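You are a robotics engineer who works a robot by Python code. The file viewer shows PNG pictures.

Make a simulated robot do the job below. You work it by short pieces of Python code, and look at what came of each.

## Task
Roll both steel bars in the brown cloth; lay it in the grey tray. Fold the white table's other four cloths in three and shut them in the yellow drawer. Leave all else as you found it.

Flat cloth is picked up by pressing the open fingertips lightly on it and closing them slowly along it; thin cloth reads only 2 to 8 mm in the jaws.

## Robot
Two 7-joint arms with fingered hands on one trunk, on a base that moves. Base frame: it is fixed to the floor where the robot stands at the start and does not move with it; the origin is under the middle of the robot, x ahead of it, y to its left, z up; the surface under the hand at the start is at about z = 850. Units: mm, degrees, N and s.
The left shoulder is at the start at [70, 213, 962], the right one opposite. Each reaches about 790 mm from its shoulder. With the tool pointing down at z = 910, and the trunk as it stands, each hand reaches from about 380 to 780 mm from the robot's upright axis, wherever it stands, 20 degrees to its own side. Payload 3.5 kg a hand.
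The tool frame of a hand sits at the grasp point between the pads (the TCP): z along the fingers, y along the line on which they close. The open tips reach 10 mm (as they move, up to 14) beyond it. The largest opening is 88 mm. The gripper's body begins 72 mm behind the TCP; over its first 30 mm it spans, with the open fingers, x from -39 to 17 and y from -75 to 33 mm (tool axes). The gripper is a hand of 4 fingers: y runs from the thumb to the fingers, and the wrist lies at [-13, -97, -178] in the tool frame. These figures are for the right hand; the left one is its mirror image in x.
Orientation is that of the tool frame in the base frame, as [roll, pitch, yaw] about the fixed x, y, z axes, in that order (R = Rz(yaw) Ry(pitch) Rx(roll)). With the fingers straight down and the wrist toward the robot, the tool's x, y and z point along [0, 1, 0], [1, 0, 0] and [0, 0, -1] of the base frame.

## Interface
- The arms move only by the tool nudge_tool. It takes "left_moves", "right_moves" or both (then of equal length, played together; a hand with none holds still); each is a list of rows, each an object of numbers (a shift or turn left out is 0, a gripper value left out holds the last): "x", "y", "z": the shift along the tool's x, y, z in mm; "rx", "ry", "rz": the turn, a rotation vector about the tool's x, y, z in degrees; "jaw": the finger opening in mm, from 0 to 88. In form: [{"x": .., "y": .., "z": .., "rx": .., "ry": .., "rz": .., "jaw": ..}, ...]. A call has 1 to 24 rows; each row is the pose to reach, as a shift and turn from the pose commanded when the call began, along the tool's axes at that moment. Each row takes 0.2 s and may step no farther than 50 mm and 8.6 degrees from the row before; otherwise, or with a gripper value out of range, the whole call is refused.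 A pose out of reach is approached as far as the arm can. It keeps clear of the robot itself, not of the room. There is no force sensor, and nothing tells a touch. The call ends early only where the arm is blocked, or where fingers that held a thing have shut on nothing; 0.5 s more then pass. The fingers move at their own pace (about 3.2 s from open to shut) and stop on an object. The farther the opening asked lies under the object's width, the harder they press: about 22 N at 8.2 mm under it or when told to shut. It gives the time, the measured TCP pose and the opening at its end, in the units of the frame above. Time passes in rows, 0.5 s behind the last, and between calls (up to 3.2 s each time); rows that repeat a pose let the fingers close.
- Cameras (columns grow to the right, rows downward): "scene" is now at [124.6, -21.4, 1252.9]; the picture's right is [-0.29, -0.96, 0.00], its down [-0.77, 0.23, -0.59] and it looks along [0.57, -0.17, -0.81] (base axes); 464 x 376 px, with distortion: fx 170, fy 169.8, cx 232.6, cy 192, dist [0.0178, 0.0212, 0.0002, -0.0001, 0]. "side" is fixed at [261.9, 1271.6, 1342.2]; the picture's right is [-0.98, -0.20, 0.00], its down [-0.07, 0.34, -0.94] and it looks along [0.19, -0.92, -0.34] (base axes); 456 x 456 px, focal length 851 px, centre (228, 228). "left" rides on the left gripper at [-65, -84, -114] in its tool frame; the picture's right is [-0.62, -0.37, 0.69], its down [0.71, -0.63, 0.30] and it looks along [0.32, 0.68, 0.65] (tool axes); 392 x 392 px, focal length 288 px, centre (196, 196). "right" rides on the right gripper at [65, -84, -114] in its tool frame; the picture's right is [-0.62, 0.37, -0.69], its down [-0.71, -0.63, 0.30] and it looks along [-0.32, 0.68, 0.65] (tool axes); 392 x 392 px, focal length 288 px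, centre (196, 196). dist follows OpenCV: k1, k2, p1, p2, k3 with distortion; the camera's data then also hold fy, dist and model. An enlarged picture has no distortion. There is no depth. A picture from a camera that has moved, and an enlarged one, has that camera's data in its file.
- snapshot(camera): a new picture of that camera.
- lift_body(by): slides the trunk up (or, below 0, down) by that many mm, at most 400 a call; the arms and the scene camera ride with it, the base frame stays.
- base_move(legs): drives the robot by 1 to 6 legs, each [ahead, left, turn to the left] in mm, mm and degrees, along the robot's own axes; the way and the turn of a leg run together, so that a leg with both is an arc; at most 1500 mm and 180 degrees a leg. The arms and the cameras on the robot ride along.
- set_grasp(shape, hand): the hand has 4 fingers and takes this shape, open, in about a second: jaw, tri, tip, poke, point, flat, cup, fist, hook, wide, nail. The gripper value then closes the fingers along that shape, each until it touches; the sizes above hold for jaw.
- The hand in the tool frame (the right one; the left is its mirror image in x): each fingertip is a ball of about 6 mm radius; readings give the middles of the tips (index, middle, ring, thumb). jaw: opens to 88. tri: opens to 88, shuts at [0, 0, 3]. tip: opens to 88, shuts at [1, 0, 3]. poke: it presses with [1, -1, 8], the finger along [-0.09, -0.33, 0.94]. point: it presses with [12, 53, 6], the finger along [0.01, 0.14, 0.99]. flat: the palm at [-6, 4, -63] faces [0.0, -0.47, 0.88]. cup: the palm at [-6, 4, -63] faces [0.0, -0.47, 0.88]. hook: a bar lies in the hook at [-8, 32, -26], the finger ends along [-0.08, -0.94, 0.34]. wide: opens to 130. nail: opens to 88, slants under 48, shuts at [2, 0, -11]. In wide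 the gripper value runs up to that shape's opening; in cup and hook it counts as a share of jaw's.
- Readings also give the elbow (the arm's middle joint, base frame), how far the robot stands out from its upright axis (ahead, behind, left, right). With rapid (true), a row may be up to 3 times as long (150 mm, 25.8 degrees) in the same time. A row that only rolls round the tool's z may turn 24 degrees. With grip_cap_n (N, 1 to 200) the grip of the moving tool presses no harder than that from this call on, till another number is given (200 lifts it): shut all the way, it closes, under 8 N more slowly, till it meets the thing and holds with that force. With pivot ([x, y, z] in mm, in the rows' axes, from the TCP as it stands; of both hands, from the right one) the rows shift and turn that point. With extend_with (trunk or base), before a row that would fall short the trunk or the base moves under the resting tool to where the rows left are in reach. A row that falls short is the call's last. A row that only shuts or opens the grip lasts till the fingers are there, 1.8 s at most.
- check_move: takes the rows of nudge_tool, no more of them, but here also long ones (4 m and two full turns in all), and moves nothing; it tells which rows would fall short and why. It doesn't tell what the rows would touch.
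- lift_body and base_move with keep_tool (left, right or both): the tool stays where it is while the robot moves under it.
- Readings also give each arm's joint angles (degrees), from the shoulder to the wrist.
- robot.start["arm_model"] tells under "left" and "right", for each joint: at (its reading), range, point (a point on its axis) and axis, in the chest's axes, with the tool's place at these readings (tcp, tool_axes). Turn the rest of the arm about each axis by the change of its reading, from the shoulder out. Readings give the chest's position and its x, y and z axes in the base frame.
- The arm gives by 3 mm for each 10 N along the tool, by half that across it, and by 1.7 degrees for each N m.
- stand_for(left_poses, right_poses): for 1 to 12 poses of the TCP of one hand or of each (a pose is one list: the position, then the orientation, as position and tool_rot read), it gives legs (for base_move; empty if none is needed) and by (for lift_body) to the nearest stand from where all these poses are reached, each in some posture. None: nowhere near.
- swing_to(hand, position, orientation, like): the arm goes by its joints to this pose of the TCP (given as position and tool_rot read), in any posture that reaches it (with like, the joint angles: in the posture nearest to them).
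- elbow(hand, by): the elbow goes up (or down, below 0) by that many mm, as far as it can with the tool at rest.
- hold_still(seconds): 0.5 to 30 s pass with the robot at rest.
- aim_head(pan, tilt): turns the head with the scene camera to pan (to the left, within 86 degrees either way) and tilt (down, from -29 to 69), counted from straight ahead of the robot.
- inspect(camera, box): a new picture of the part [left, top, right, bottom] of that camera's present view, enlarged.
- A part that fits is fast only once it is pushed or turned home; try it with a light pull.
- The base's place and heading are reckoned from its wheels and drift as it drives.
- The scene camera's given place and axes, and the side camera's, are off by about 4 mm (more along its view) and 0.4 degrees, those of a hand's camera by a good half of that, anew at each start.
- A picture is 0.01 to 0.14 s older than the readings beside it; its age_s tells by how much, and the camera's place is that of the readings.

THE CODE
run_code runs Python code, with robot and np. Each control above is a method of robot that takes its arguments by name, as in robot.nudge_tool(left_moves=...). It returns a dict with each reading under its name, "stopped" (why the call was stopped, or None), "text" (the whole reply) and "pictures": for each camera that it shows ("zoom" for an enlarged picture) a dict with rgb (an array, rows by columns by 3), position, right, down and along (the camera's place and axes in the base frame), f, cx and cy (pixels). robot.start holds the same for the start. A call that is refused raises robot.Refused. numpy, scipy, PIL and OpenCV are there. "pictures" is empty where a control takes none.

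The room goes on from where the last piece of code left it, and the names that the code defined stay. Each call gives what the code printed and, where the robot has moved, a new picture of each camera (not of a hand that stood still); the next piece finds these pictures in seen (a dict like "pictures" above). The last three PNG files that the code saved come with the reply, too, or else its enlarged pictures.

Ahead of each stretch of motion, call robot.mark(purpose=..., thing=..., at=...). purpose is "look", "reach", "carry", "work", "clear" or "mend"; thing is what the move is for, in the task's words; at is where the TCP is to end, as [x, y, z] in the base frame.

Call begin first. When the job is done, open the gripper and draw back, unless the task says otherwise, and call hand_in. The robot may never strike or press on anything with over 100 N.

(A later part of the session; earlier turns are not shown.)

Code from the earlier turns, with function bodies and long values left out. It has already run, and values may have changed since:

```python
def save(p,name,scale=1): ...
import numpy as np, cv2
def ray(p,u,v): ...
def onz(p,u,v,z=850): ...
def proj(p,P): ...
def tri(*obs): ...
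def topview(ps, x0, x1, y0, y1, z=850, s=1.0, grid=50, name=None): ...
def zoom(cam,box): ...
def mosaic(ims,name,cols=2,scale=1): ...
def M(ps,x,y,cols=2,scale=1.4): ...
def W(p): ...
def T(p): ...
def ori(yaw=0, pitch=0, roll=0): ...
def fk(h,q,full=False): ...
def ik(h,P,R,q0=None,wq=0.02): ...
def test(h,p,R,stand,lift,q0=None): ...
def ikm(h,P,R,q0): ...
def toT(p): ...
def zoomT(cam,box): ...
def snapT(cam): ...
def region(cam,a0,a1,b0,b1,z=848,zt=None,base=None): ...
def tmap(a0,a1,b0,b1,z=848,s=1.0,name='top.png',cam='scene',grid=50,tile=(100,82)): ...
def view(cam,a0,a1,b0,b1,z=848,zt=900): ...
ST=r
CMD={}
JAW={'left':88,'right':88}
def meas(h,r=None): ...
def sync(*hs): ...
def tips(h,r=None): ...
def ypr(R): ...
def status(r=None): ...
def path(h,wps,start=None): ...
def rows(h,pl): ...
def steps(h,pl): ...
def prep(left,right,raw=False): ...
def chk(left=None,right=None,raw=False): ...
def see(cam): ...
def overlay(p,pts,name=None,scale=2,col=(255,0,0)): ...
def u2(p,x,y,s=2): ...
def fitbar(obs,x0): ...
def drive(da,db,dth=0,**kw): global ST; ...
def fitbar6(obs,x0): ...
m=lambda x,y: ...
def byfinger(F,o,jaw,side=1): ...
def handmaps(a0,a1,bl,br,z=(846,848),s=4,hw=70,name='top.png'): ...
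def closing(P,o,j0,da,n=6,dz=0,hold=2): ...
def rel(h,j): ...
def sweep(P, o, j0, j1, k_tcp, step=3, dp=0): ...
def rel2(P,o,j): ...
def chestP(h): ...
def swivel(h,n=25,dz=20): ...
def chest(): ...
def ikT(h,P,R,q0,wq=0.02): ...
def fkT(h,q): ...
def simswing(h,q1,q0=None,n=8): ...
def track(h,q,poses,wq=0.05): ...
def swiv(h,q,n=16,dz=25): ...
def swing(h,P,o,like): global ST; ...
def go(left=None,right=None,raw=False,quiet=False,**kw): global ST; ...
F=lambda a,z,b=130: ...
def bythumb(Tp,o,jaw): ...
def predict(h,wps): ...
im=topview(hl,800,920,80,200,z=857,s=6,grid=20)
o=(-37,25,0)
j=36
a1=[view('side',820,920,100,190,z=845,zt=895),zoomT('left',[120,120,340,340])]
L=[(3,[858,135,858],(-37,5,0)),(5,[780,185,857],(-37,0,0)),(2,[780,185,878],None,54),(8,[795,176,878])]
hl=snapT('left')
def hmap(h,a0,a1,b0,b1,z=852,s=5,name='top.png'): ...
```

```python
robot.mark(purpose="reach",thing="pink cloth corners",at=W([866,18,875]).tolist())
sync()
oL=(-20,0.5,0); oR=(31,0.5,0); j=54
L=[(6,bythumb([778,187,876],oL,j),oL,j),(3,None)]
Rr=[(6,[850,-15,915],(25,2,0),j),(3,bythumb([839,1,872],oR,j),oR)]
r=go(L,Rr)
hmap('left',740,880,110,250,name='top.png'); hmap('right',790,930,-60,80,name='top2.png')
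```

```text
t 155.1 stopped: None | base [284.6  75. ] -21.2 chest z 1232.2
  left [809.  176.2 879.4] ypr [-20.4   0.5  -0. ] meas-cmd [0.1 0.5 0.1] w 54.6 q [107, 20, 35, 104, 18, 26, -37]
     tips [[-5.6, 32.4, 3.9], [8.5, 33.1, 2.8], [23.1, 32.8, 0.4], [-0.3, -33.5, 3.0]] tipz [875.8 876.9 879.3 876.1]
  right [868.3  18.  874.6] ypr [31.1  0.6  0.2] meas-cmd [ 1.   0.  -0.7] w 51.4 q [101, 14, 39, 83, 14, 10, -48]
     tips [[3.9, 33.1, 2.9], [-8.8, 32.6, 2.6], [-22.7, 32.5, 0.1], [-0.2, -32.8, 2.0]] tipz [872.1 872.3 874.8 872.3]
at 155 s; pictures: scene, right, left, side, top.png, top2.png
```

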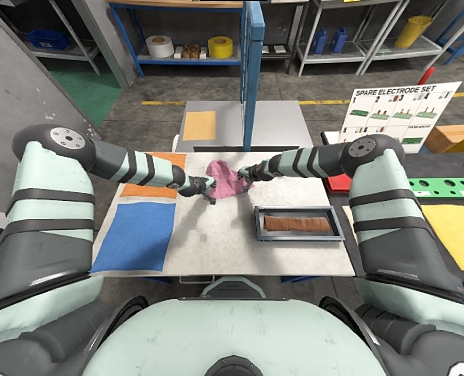

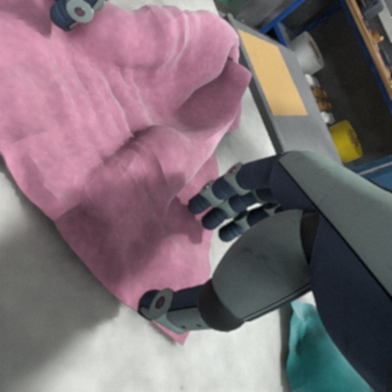

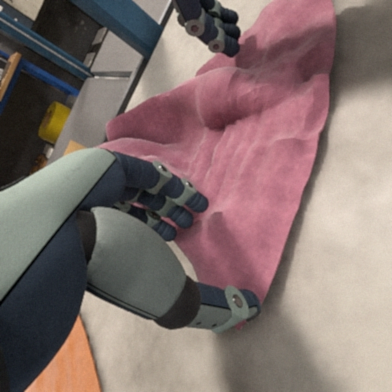

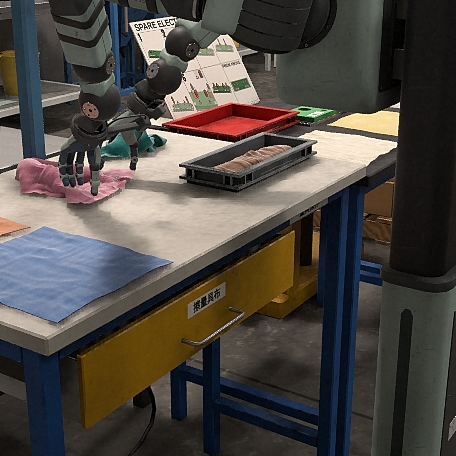

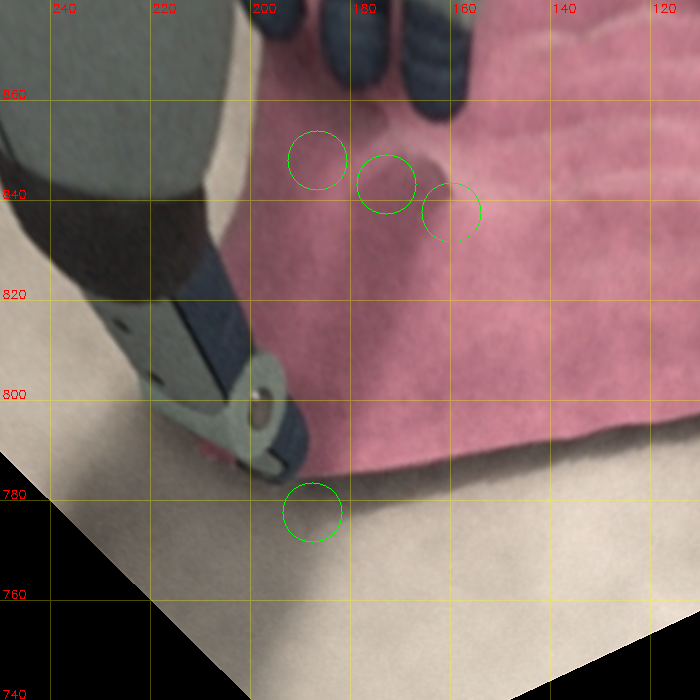

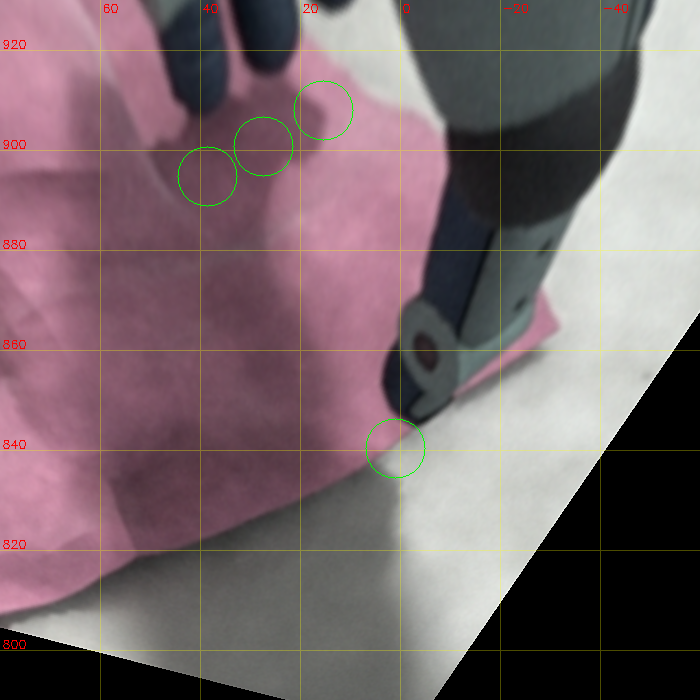

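```python
robot.mark(purpose="work",thing="pink cloth corners",at=W([878,24,862]).tolist())
PL=[812,175,854.8];PR=[866.5,17.5,855.8]
r=go([(2,[812,175,864]),(2,PL)]+sweep(PL,oL,54,27,0.4,dp=-1),[(2,[866.5,17.5,863]),(2,PR)]+sweep(PR,oR,54,27,0.4,dp=-1),grip_cap_n=200)
mosaic([view('side',780,900,0,230,z=845,zt=890),view('scene',760,940,-50,240),zoomT('left',[110,140,320,350]),zoomT('right',[72,140,282,350])],'a.png',2,1.4)
```

```text
t 158.2 stopped: None | base [284.6  75. ] -21.2 chest z 1232.1
  left [823.2 171.1 856.3] ypr [-20.3  -0.1   0. ] meas-cmd [ 1.  -0.2  1.5] w 19.9 q [103, 18, 34, 97, 16, 23, -38]
     tips [[-4.9, 11.3, 0.9], [8.6, 15.3, 1.8], [22.8, 14.4, 1.2], [-1.5, -4.4, -0.7]] tipz [855.4 854.5 855.1 857. ]
  right [878.2  23.3 858. ] ypr [31.  -0.1  0. ] meas-cmd [2.5 0.3 2.2] w 26.0 q [98, 11, 39, 77, 14, 8, -48]
     tips [[5.3, 14.8, 1.0], [-8.8, 16.8, 1.9], [-22.4, 16.4, 0.1], [1.2, -9.1, -1.0]] tipz [857.  856.1 857.9 859. ]
at 159 s; pictures: scene, right, left, side, a.png
```

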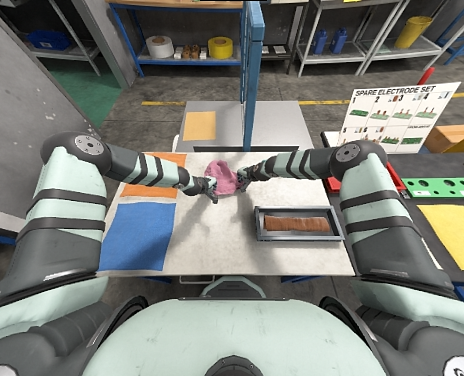

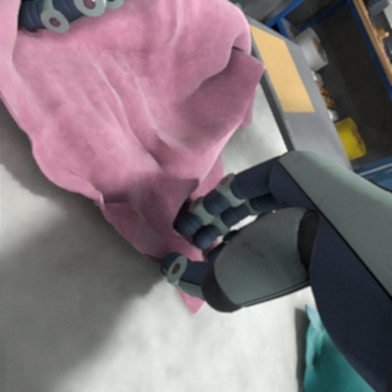

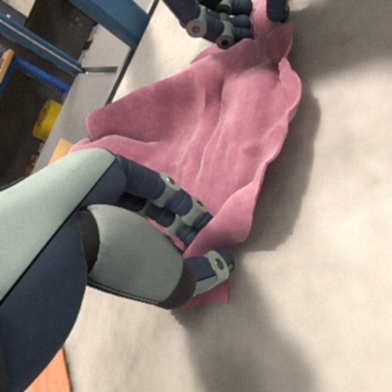

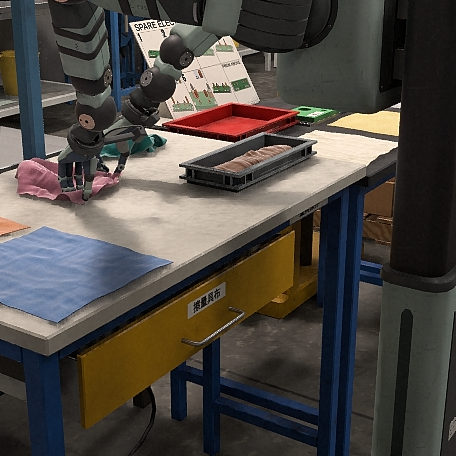

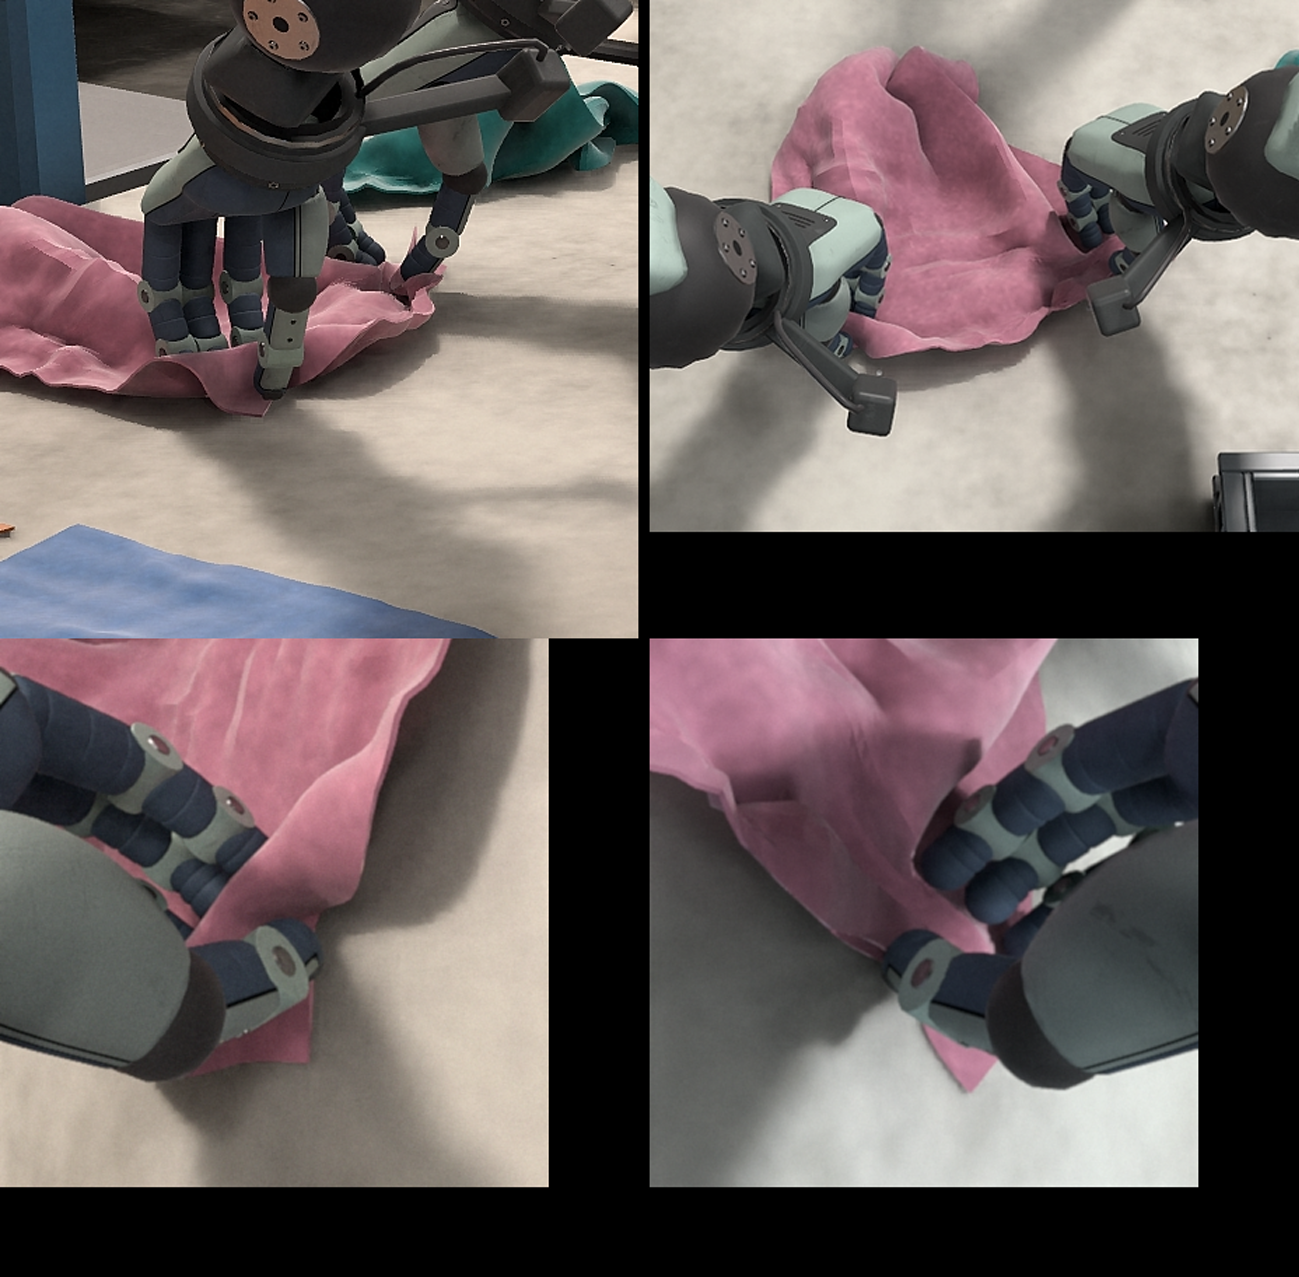

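```python
P=CMD['right'][0].copy(); yR=ori(31,0,0)[:,1]
L=[(1,[824,170.5,857],None,16),(1,[825,170,860],None,10),(1,[825,170,861],None,4),(1,None,None,0),(6,None)]
Rr=[(1,P-yR*0.7*k,(31,-2,0),max(27-4*k,0)) for k in range(1,8)]+[(3,None)]
r=go(L,Rr,grip_cap_n=14)
a1=[zoomT('left',[110,140,320,350]),zoomT('right',[72,140,282,350])]
r=go([(3,[822,175,890],(-15,0,0))],[(3,[865,14,890],(24,0,0))])
mosaic(a1+[zoomT('left',[110,140,320,350]),zoomT('right',[72,140,282,350])],'a.png',2,1.4)
```

```text
t 161.5 stopped: None | base [284.6  75. ] -21.2 chest z 1232.0
  left [824.4 170.8 860.7] ypr [-20.4  -0.3  -0. ] meas-cmd [-0.6  0.8 -0.3] w 7.1 q [104, 17, 34, 97, 17, 23, -37]
     tips [[-6.2, 9.2, 3.0], [9.8, 7.0, 4.1], [24.1, 5.6, 1.1], [-0.7, -2.7, 0.4]] tipz [857.7 856.6 859.6 860.3]
  right [873.8  21.7 859. ] ypr [31.  -1.4 -0.1] meas-cmd [2.3 1.1 3.2] w 8.4 q [98, 11, 38, 78, 15, 7, -47]
     tips [[3.6, 8.5, 2.3], [-8.7, 8.9, 2.0], [-22.8, 6.2, -0.1], [0.6, -2.9, 0.1]] tipz [856.5 856.8 859.  859. ]
t 163.3 stopped: None | base [284.6  75. ] -21.2 chest z 1231.5
  left [822.3 175.3 889.8] ypr [-15.3   0.1   0. ] meas-cmd [ 0.3  0.3 -0.2] w 5.7 q [108, 18, 36, 102, 23, 24, -29]
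     tips [[-6.3, 10.3, 3.0], [8.9, 8.3, 3.1], [22.9, 3.7, -0.2], [-1.0, -2.5, 0.2]] tipz [886.8 886.7 890.  889.6]
  right [865.7  14.1 889.3] ypr [24.  -0.1 -0.1] meas-cmd [ 0.7  0.1 -0.7] w 6.5 q [103, 14, 42, 87, 22, 14, -41]
     tips [[4.3, 8.1, 2.9], [-9.1, 7.5, 1.8], [-23.7, 4.2, 0.2], [1.1, -3.3, -0.4]] tipz [886.4 887.5 889.1 889.7]
at 163 s; pictures: scene, right, left, side, a.png
```

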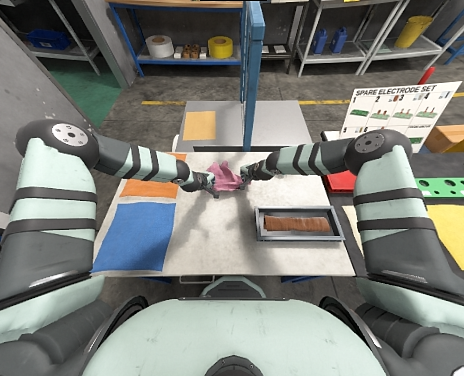

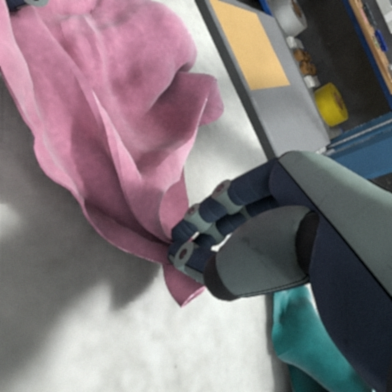

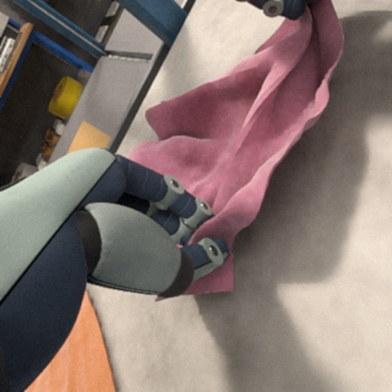

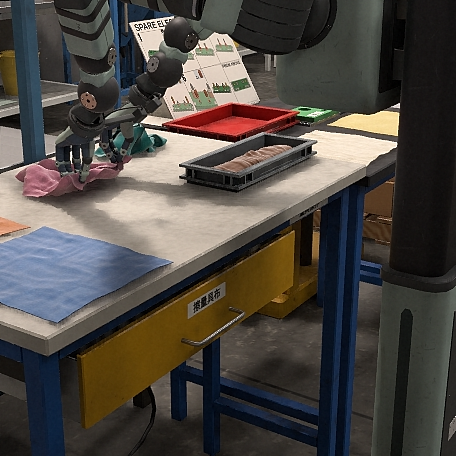

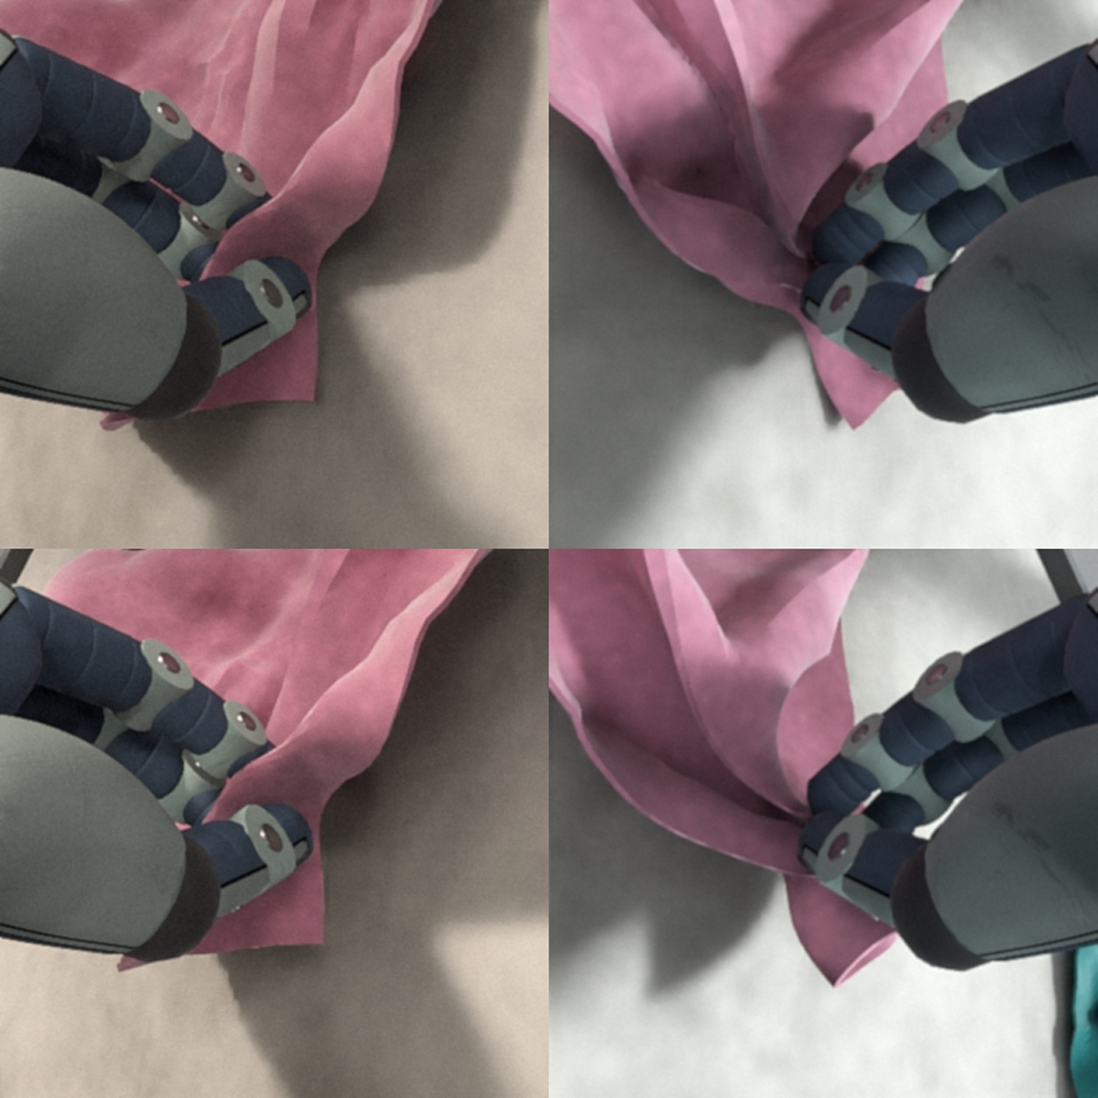

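```python
robot.mark(purpose="work",thing="pink cloth, spread out",at=W([900,52,1135]).tolist())
L=[(4,[850,205,980],(-5,5,0)),(6,[900,238,1135],(0,15,0))]
Rr=[(4,[860,22,980],(8,5,0)),(6,[900,50,1135],(0,15,0))]
predict('left',L);predict('right',Rr)
r=go(L,Rr)
mosaic([view('side',860,940,0,290,z=850,zt=1160),view('scene',860,940,0,290,z=850,zt=1160),snapT('left'),snapT('right')],'a.png',2,1.4)
```

```text
left end q [136.  26.  42. 102.  41.  14. -19.] maxerr 0.0 max q6 24
right end q [128.   6.  57.  89.  56.  14.  -7.] maxerr 0.0 max q6 22
STOPPED stopped in row 10 (right hand): the held thing left the tool; the commanded pose is now the measured one []
t 166.0 stopped: stopped in row 10 (right hand): the held thing left the tool; the commanded pose is now the measured one | base [284.6  75. ] -21.2 chest z 1232.6
  left [ 901.4  238.2 1134.8] ypr [-0.4 14.6  0.2] meas-cmd [0. 0. 0.] w 4.8 q [136, 26, 43, 102, 42, 14, -19]
     tips [[-3.5, 10.1, 4.2], [9.2, 7.3, 1.4], [22.9, 3.7, -0.2], [-1.2, -3.4, -0.2]] tipz [1133.3 1135.3 1136.  1134.1]
  right [ 900.1   51.2 1134.4] ypr [ 0.2 14.9 -0.1] meas-cmd [0. 0. 0.] w 0.0 q [128, 6, 57, 89, 56, 14, -7]
     tips [[5.4, 4.9, 4.2], [-10.1, 3.0, 3.4], [-22.7, 2.1, 0.4], [-1.2, -2.1, 2.0]] tipz [1131.6 1131.9 1134.6 1131.9]
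Traceback (most recent call last):
  File "code65", line 6, in <module>
    r=go(L,Rr)
  File "code48", line 24, in go
    raise RuntimeError('move ended early')
RuntimeError: move ended early
at 166 s; pictures: scene, right, left, side
```

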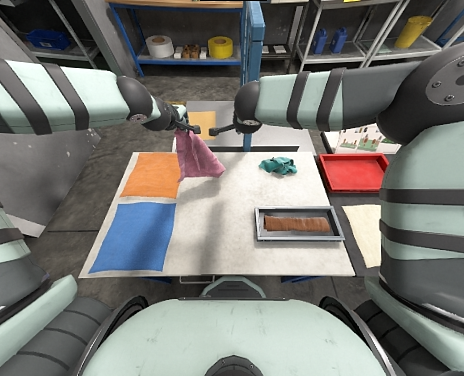

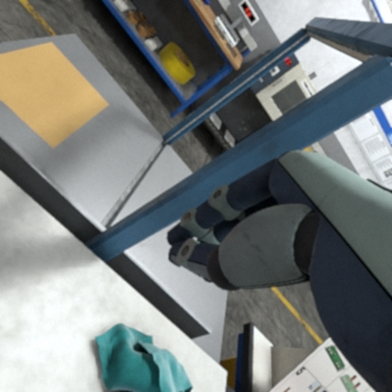

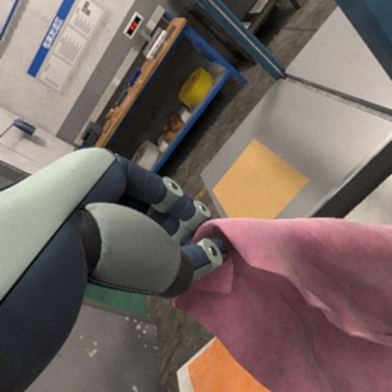

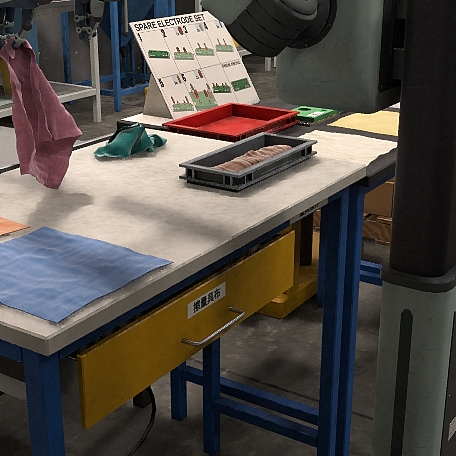

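```python
HG=[view('side',840,980,60,300,z=850,zt=1160),view('scene',840,980,60,320,z=850,zt=1160),snapT('left'),snapT('right')]
mosaic(HG,'a.png',2,1.4)
```

```text
at 170 s; pictures: a.png
```

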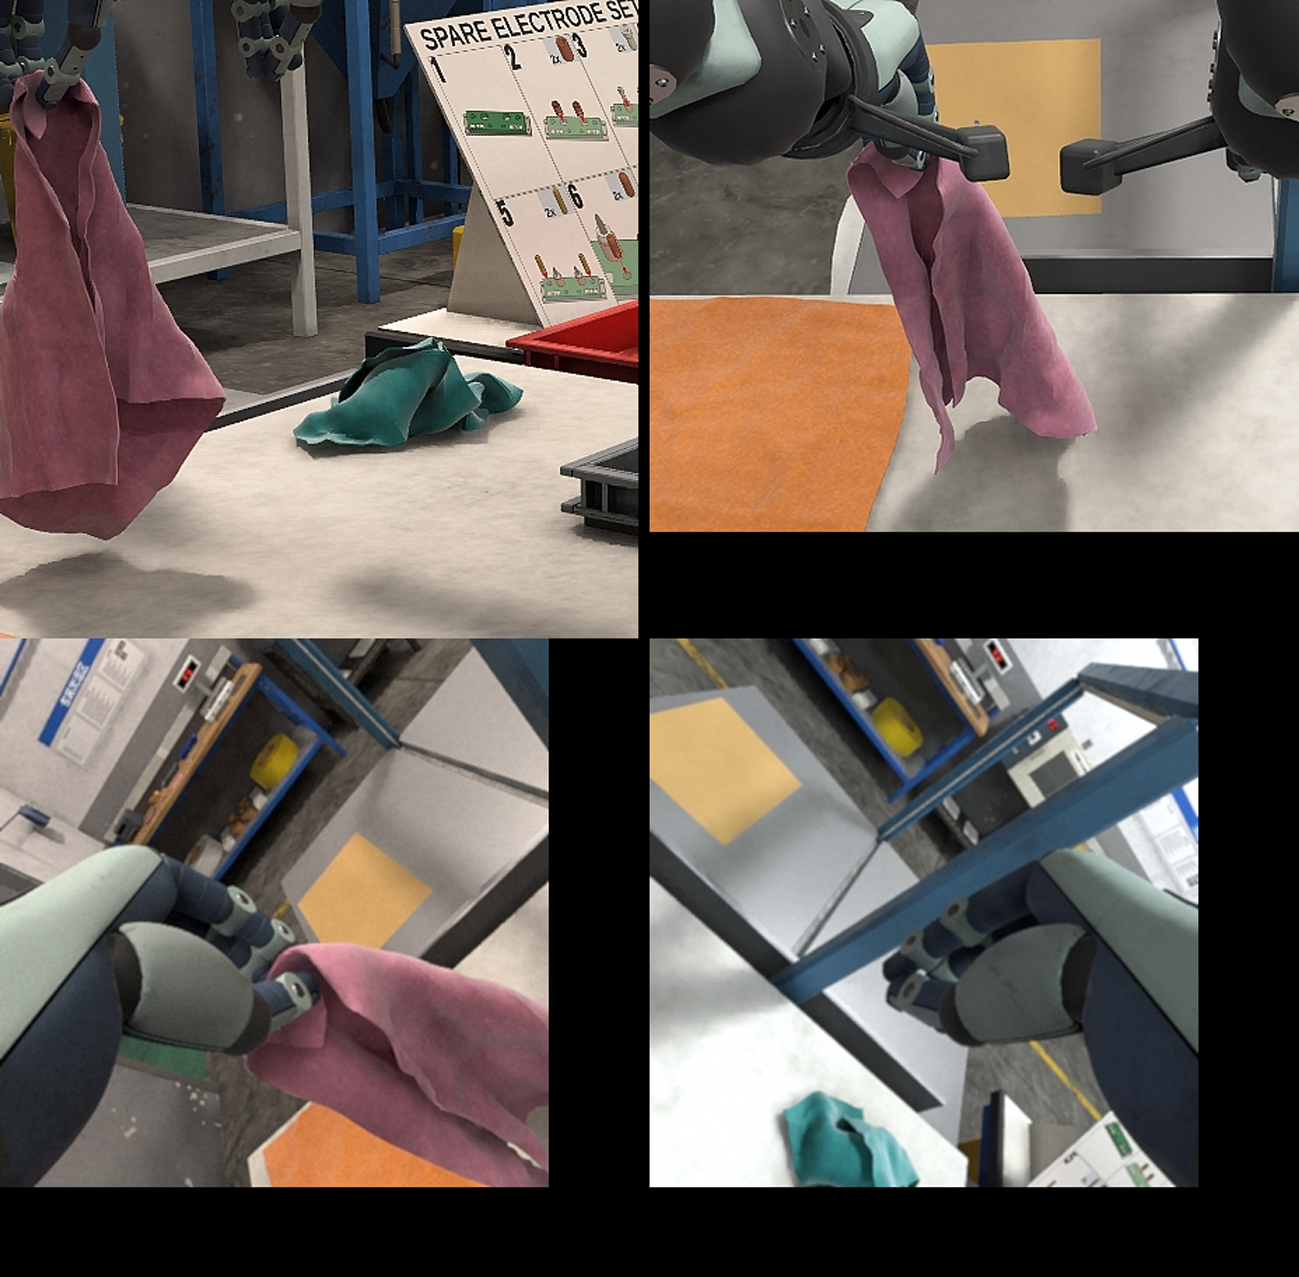

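```python
SOFF=np.array([7,3,0.])
print('P4',tri(M(HG,118,483),M(HG,937,474)))
print('cone right tip',tri(M(HG,224,398),M(HG,1097,432)))
o_,d_=ray(*M(HG,953,403)); C0=meas('left')[0]-SOFF
for z in (940,925,910,895):
    X=o_+d_*(z-o_[2])/d_[2]; print(z,X.round(),np.linalg.norm(X-C0).round(),((proj(HG[0],X)+.5)*1.4).round())
Z2=[view('scene',830,920,180,270,z=880,zt=1000),view('side',840,930,170,260,z=870,zt=1020),zoomT('left',[290,270,392,372])]
mosaic(Z2,'a.png',2,1.4)
```

```text
P4 (array([837.8, 263.1, 925.3]), [5.3, 5.3])
cone right tip (array([857.8, 153.4, 947.6]), [6.1, 6.1])
940 [882. 252. 940.] 196.0 [ 83. 448.]
925 [894. 257. 925.] 211.0 [ 64. 472.]
910 [906. 262. 910.] 227.0 [ 45. 496.]
895 [918. 266. 895.] 243.0 [ 26. 519.]
at 170 s; pictures: a.png
```

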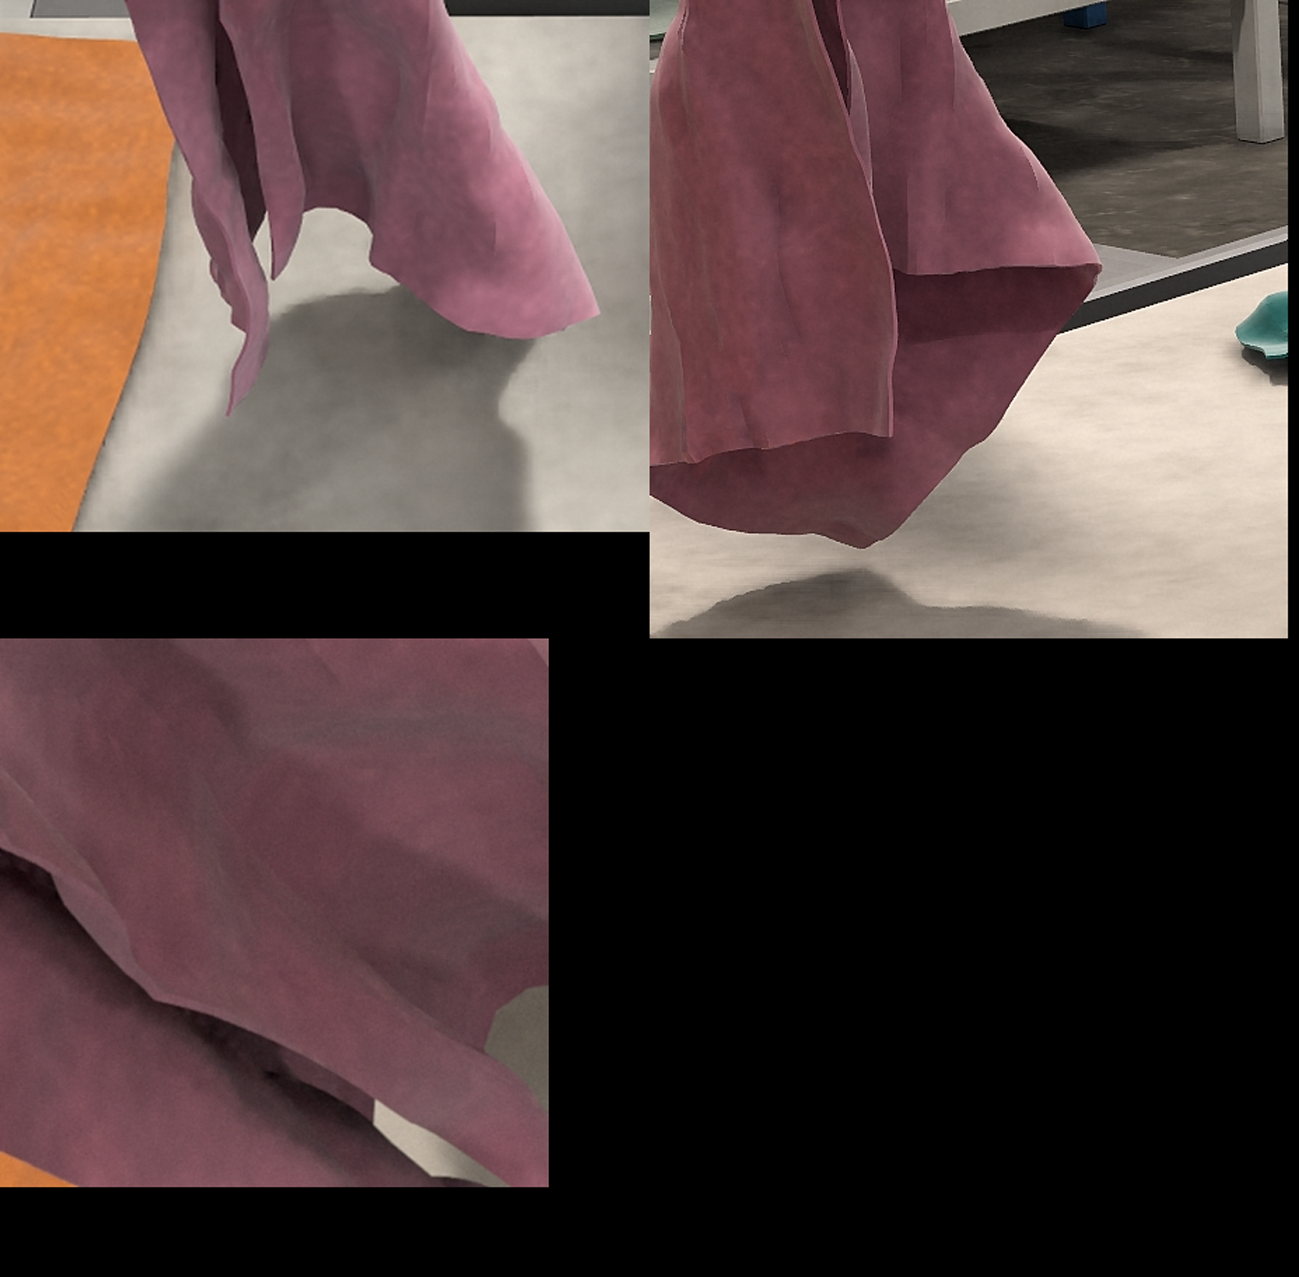

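```python
robot.mark(purpose="mend",thing="pink cloth corner",at=W([790,40,1010]).tolist())
JAW['left']=0
L=[(7,[870,230,1160],(10,-18,-25))]
Rr=[(7,[790,10,1010],(0,20,25),44)]
print(ori(10,-18,-25)[:,2],ori(0,20,25)[:,2])
predict('left',L);predict('right',Rr)
r=go(L,Rr)
HG=[view('side',780,980,60,300,z=850,zt=1180),view('scene',780,980,60,320,z=850,zt=1180),snapT('left'),snapT('right')]
mosaic(HG,'a.png',2,1.4)
```

```text
[-0.20242281 -0.46483043 -0.86194993] [ 0.30997552  0.42261826 -0.85165074]
left end q [132.  31.  50.  82.  48. -28.  -9.] maxerr 0.0 max q6 7
right end q [113.  37.  42. 127.   5.  52. -30.] maxerr 0.2 max q6 52
t 173.1 stopped: None | base [284.6  75. ] -21.2 chest z 1232.2
  left [ 869.3  228.5 1160.2] ypr [ 10.  -18.  -25.2] meas-cmd [-0.7 -1.5  0.2] w 4.8 q [133, 31, 50, 83, 47, -28, -8]
     tips [[-3.5, 10.1, 4.2], [9.2, 7.3, 1.4], [22.9, 3.7, -0.2], [-1.2, -3.4, -0.2]] tipz [1154.9 1153.  1149.9 1161.9]
  right [ 789.4    9.5 1010.6] ypr [ 0.1 19.8 24.9] meas-cmd [-0.6 -0.5  0.6] w 43.0 q [113, 38, 43, 128, 7, 52, -29]
     tips [[5.2, 27.8, 4.9], [-9.1, 28.4, 2.8], [-22.5, 29.3, 0.2], [0.3, -28.7, 2.6]] tipz [1017.9 1014.2 1011.4  998.8]
at 174 s; pictures: scene, right, left, side, a.png
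```

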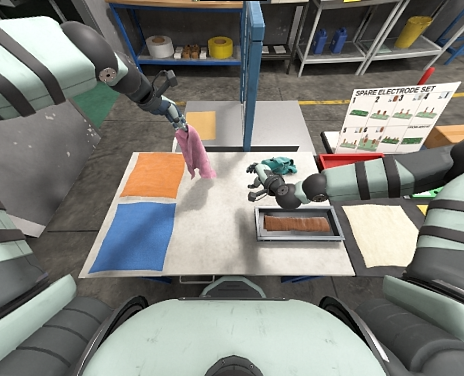

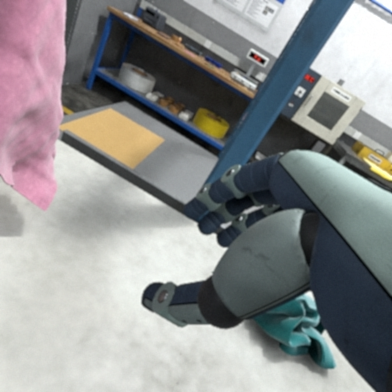

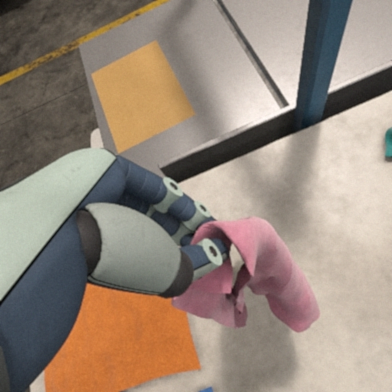

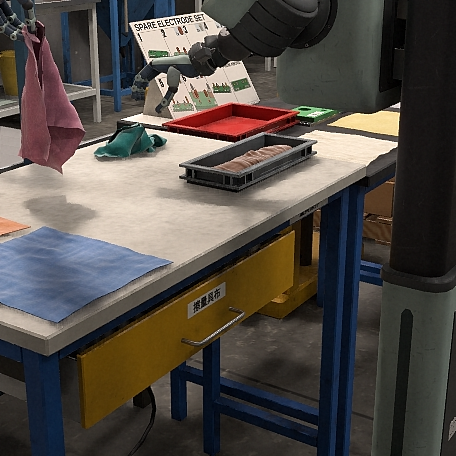

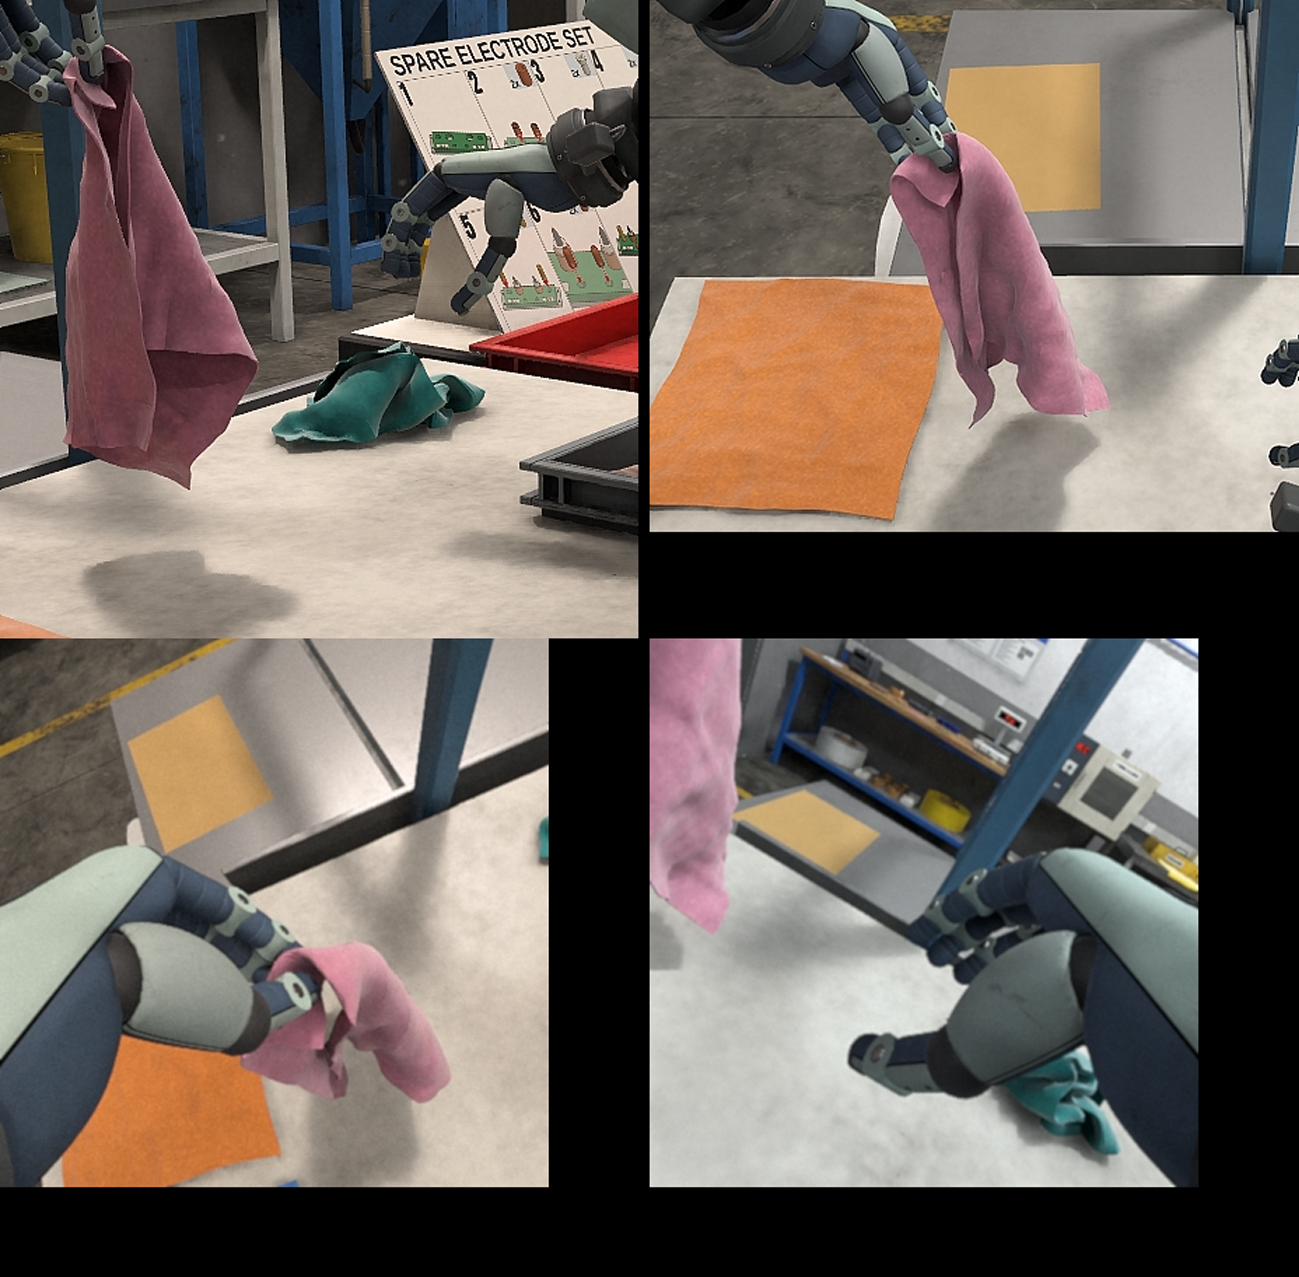

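```python
Z2=[view('scene',800,900,140,270,z=900,zt=1010),zoomT('left',[190,235,330,375]),view('side',800,920,140,260,z=890,zt=1040),view('scene',820,900,190,270,z=1010,zt=1150)]
mosaic(Z2,'a.png',2,1.4)
print('P3',tri(M(HG,190,489),M(HG,1110,408),M(HG,713,932)))
print('P4',tri(M(HG,148,450),M(HG,972,428)))
print('lobe',tri(M(HG,256,357),M(HG,1087,415)))
```

```text
P3 (array([890.7, 144.9, 881.2]), [3.2, 6.0, 4.0])
P4 (array([821. , 248.8, 942.7]), [3.0, 3.0])
lobe (array([811.2, 155.3, 980.2]), [7.3, 7.3])
at 175 s; pictures: a.png
```

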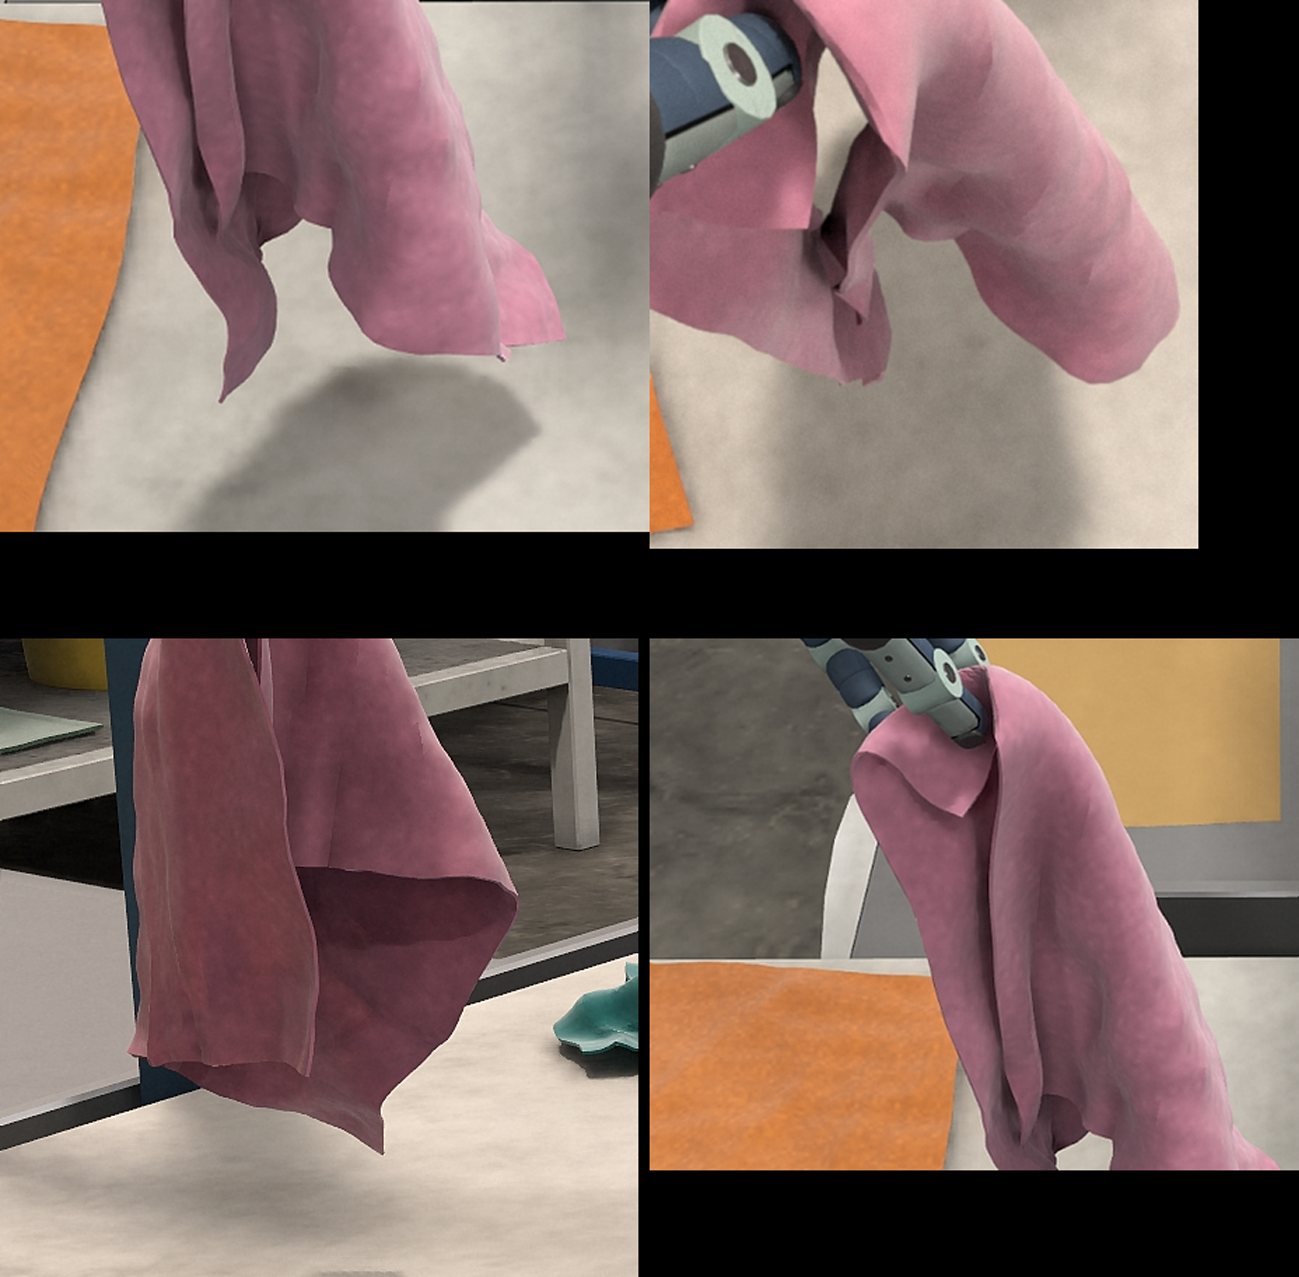

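```python
def shifted(p,off): q=dict(p); q['position']=p['position']+np.array(off,float); return q
Z3=[shifted(Z2[0],SOFF),Z2[1],Z2[2],shifted(Z2[3],SOFF)]
print('P2',tri(M(Z3,219,238),M(Z3,859,323)))
print('P4',tri(M(Z3,221,402),M(Z3,863,385)))
print('lobe',tri(M(Z3,470,355),M(Z3,1115,381)))
print('valley',tri(M(Z3,300,215),M(Z3,925,240)))
print('P1',tri(M(Z3,962,817),M(Z3,812,229)))
for pt in [(995,850),(990,920),(1000,1000),(1008,1070)]:
    o_,d_=ray(*M(Z3,*pt)); print(pt,[( (o_+d_*(a-o_[0])/d_[0]).round(), ((proj(Z2[1],o_+d_*(a-o_[0])/d_[0])+.5)*1.4+[650,0]).round()) for a in (830,850)])
```

```text
P2 (array([ 834.3,  238.3, 1003.5]), [0.8, 0.8])
P4 (array([818.8, 248.5, 942.6]), [1.0, 1.0])
lobe (array([805.1, 175.3, 981.6]), [10.8, 10.8])
valley (array([847.1, 216.3, 998.7]), [0.0, 0.0])
P1 (array([ 846.7,  228.2, 1144.2]), [0.2, 0.2])
(995, 850) [(array([ 830.,  215., 1146.]), array([951., 321.])), (array([ 850.,  222., 1128.]), array([857., 198.]))]
(990, 920) [(array([ 830.,  223., 1119.]), array([906., 334.])), (array([ 850.,  230., 1099.]), array([829., 226.]))]
(1000, 1000) [(array([ 830.,  227., 1084.]), array([891., 336.])), (array([ 850.,  235., 1063.]), array([826., 244.]))]
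(1008, 1070) [(array([ 830.,  232., 1050.]), array([880., 338.])), (array([ 850.,  240., 1028.]), array([824., 257.]))]
at 175 s; pictures: none, as the robot has not moved
```

```python
for yl in (45,60):
    L=[(8,[850,100,1160],(yl,-18,-25))]; predict('left',L)
for psi,tilt in ((20,20),(35,20),(35,35)):
    oo=(psi-90,0,90-tilt); R=ori(*oo); Pg=np.array([825,80,1035.])
    Rr=[(12,Pg-R[:,2]*60,oo),(3,Pg)]; predict('right',Rr); print(steps('right',path('right',Rr)))
L=[(12,[850,100,1160],(55,-18,-25))]
oo=(30-90,0,65); R=ori(*oo); Pg=np.array([825,80,1035.])
c=chk(L,[(12,Pg-R[:,2]*60,oo,22),(3,Pg)])
```

```text
left end q [133.   9.  61.  87.  64. -15.  44.] maxerr 0.0 max q6 -15
left end q [133.   3.  61.  83.  71. -16.  58.] maxerr 0.0 max q6 -14
right end q [ 72.  13.  79. 106.  -0. 111.   4.] maxerr 19.2 max q6 113
(np.float64(26.00235635228223), np.float64(6.404267231697603))
right end q [ 81.  21.  70. 114.  -4.  96.   4.] maxerr 0.3 max q6 102
(np.float64(25.635066523761378), np.float64(5.51654821879535))
right end q [119. -16.  47. 107.  76.  35. 113.] maxerr 0.3 max q6 60
(np.float64(25.817499078495487), np.float64(5.028624584946188))
left rows 15 max step [11.   3.8]
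right rows 15 max step [25.8  5.6]
every row is in reach
left fingertips at the last pose, as now bent (base frame): [[837.0, -219.0, 1155.0], [826.0, -211.0, 1153.0], [815.0, -202.0, 1150.0], [824.0, -222.0, 1162.0]]
right fingertips at the last pose, as now bent (base frame): [[806.0, -255.0, 1038.0], [799.0, -256.0, 1026.0], [791.0, -259.0, 1015.0], [794.0, -200.0, 1035.0]]
at 175 s; pictures: scene, side
```

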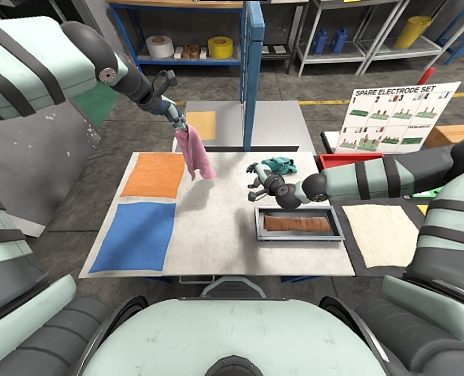

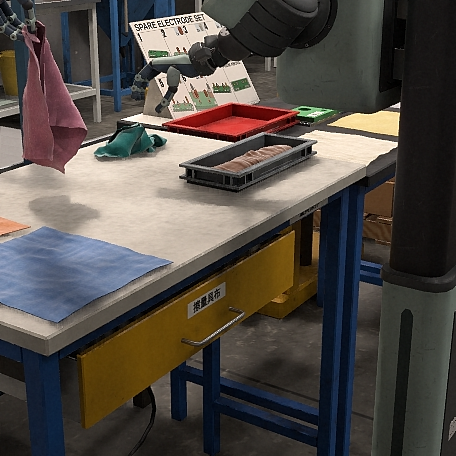

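```python
oo=(40-90,0,55); R=ori(*oo); Pg=np.array([826,82,1030.])
L=[(12,[850,110,1160],(70,-18,-25))]
Rr=[(4,[755,-20,1030],(-15,12,35)),(8,Pg-R[:,2]*85,oo,24)]
predict('left',L);predict('right',Rr)
robot.mark(purpose="reach",thing="pink cloth corner",at=W(Pg).tolist())
r=go(L,Rr)
Z2=[view('scene',790,900,20,150,z=930,zt=1080),zoomT('left',[190,215,350,375]),view('side',780,900,20,150,z=920,zt=1100),snapT('right')]
mosaic(Z2,'a.png',2,1.4)
```

```text
left end q [132.   0.  60.  80.  76. -18.  65.] maxerr 0.0 max q6 -14
right end q [128.  -8.  52. 130.  82.  39. 122.] maxerr 0.5 max q6 60
t 178.7 stopped: None | base [284.6  75. ] -21.2 chest z 1231.8
  left [ 848.9  108.3 1160.4] ypr [ 69.9 -18.  -24.9] meas-cmd [-1.1 -1.7  0.4] w 4.8 q [136, -1, 56, 82, 71, -22, 68]
     tips [[-3.5, 10.1, 4.2], [9.2, 7.3, 1.4], [22.9, 3.7, -0.2], [-0.6, -2.7, 0.0]] tipz [1155.1 1153.3 1150.3 1161.5]
  right [ 771.8   37.3 1079.1] ypr [-50.3   0.1  55. ] meas-cmd [-0.8  0.1  0.3] w 24.8 q [135, -14, 46, 132, 73, 36, 125]
     tips [[5.1, 18.6, 2.0], [-10.0, 18.3, 2.3], [-22.7, 18.2, -0.3], [-0.3, -18.2, 2.1]] tipz [1082.2 1069.6 1060.7 1077.6]
at 179 s; pictures: scene, right, left, side, a.png
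```

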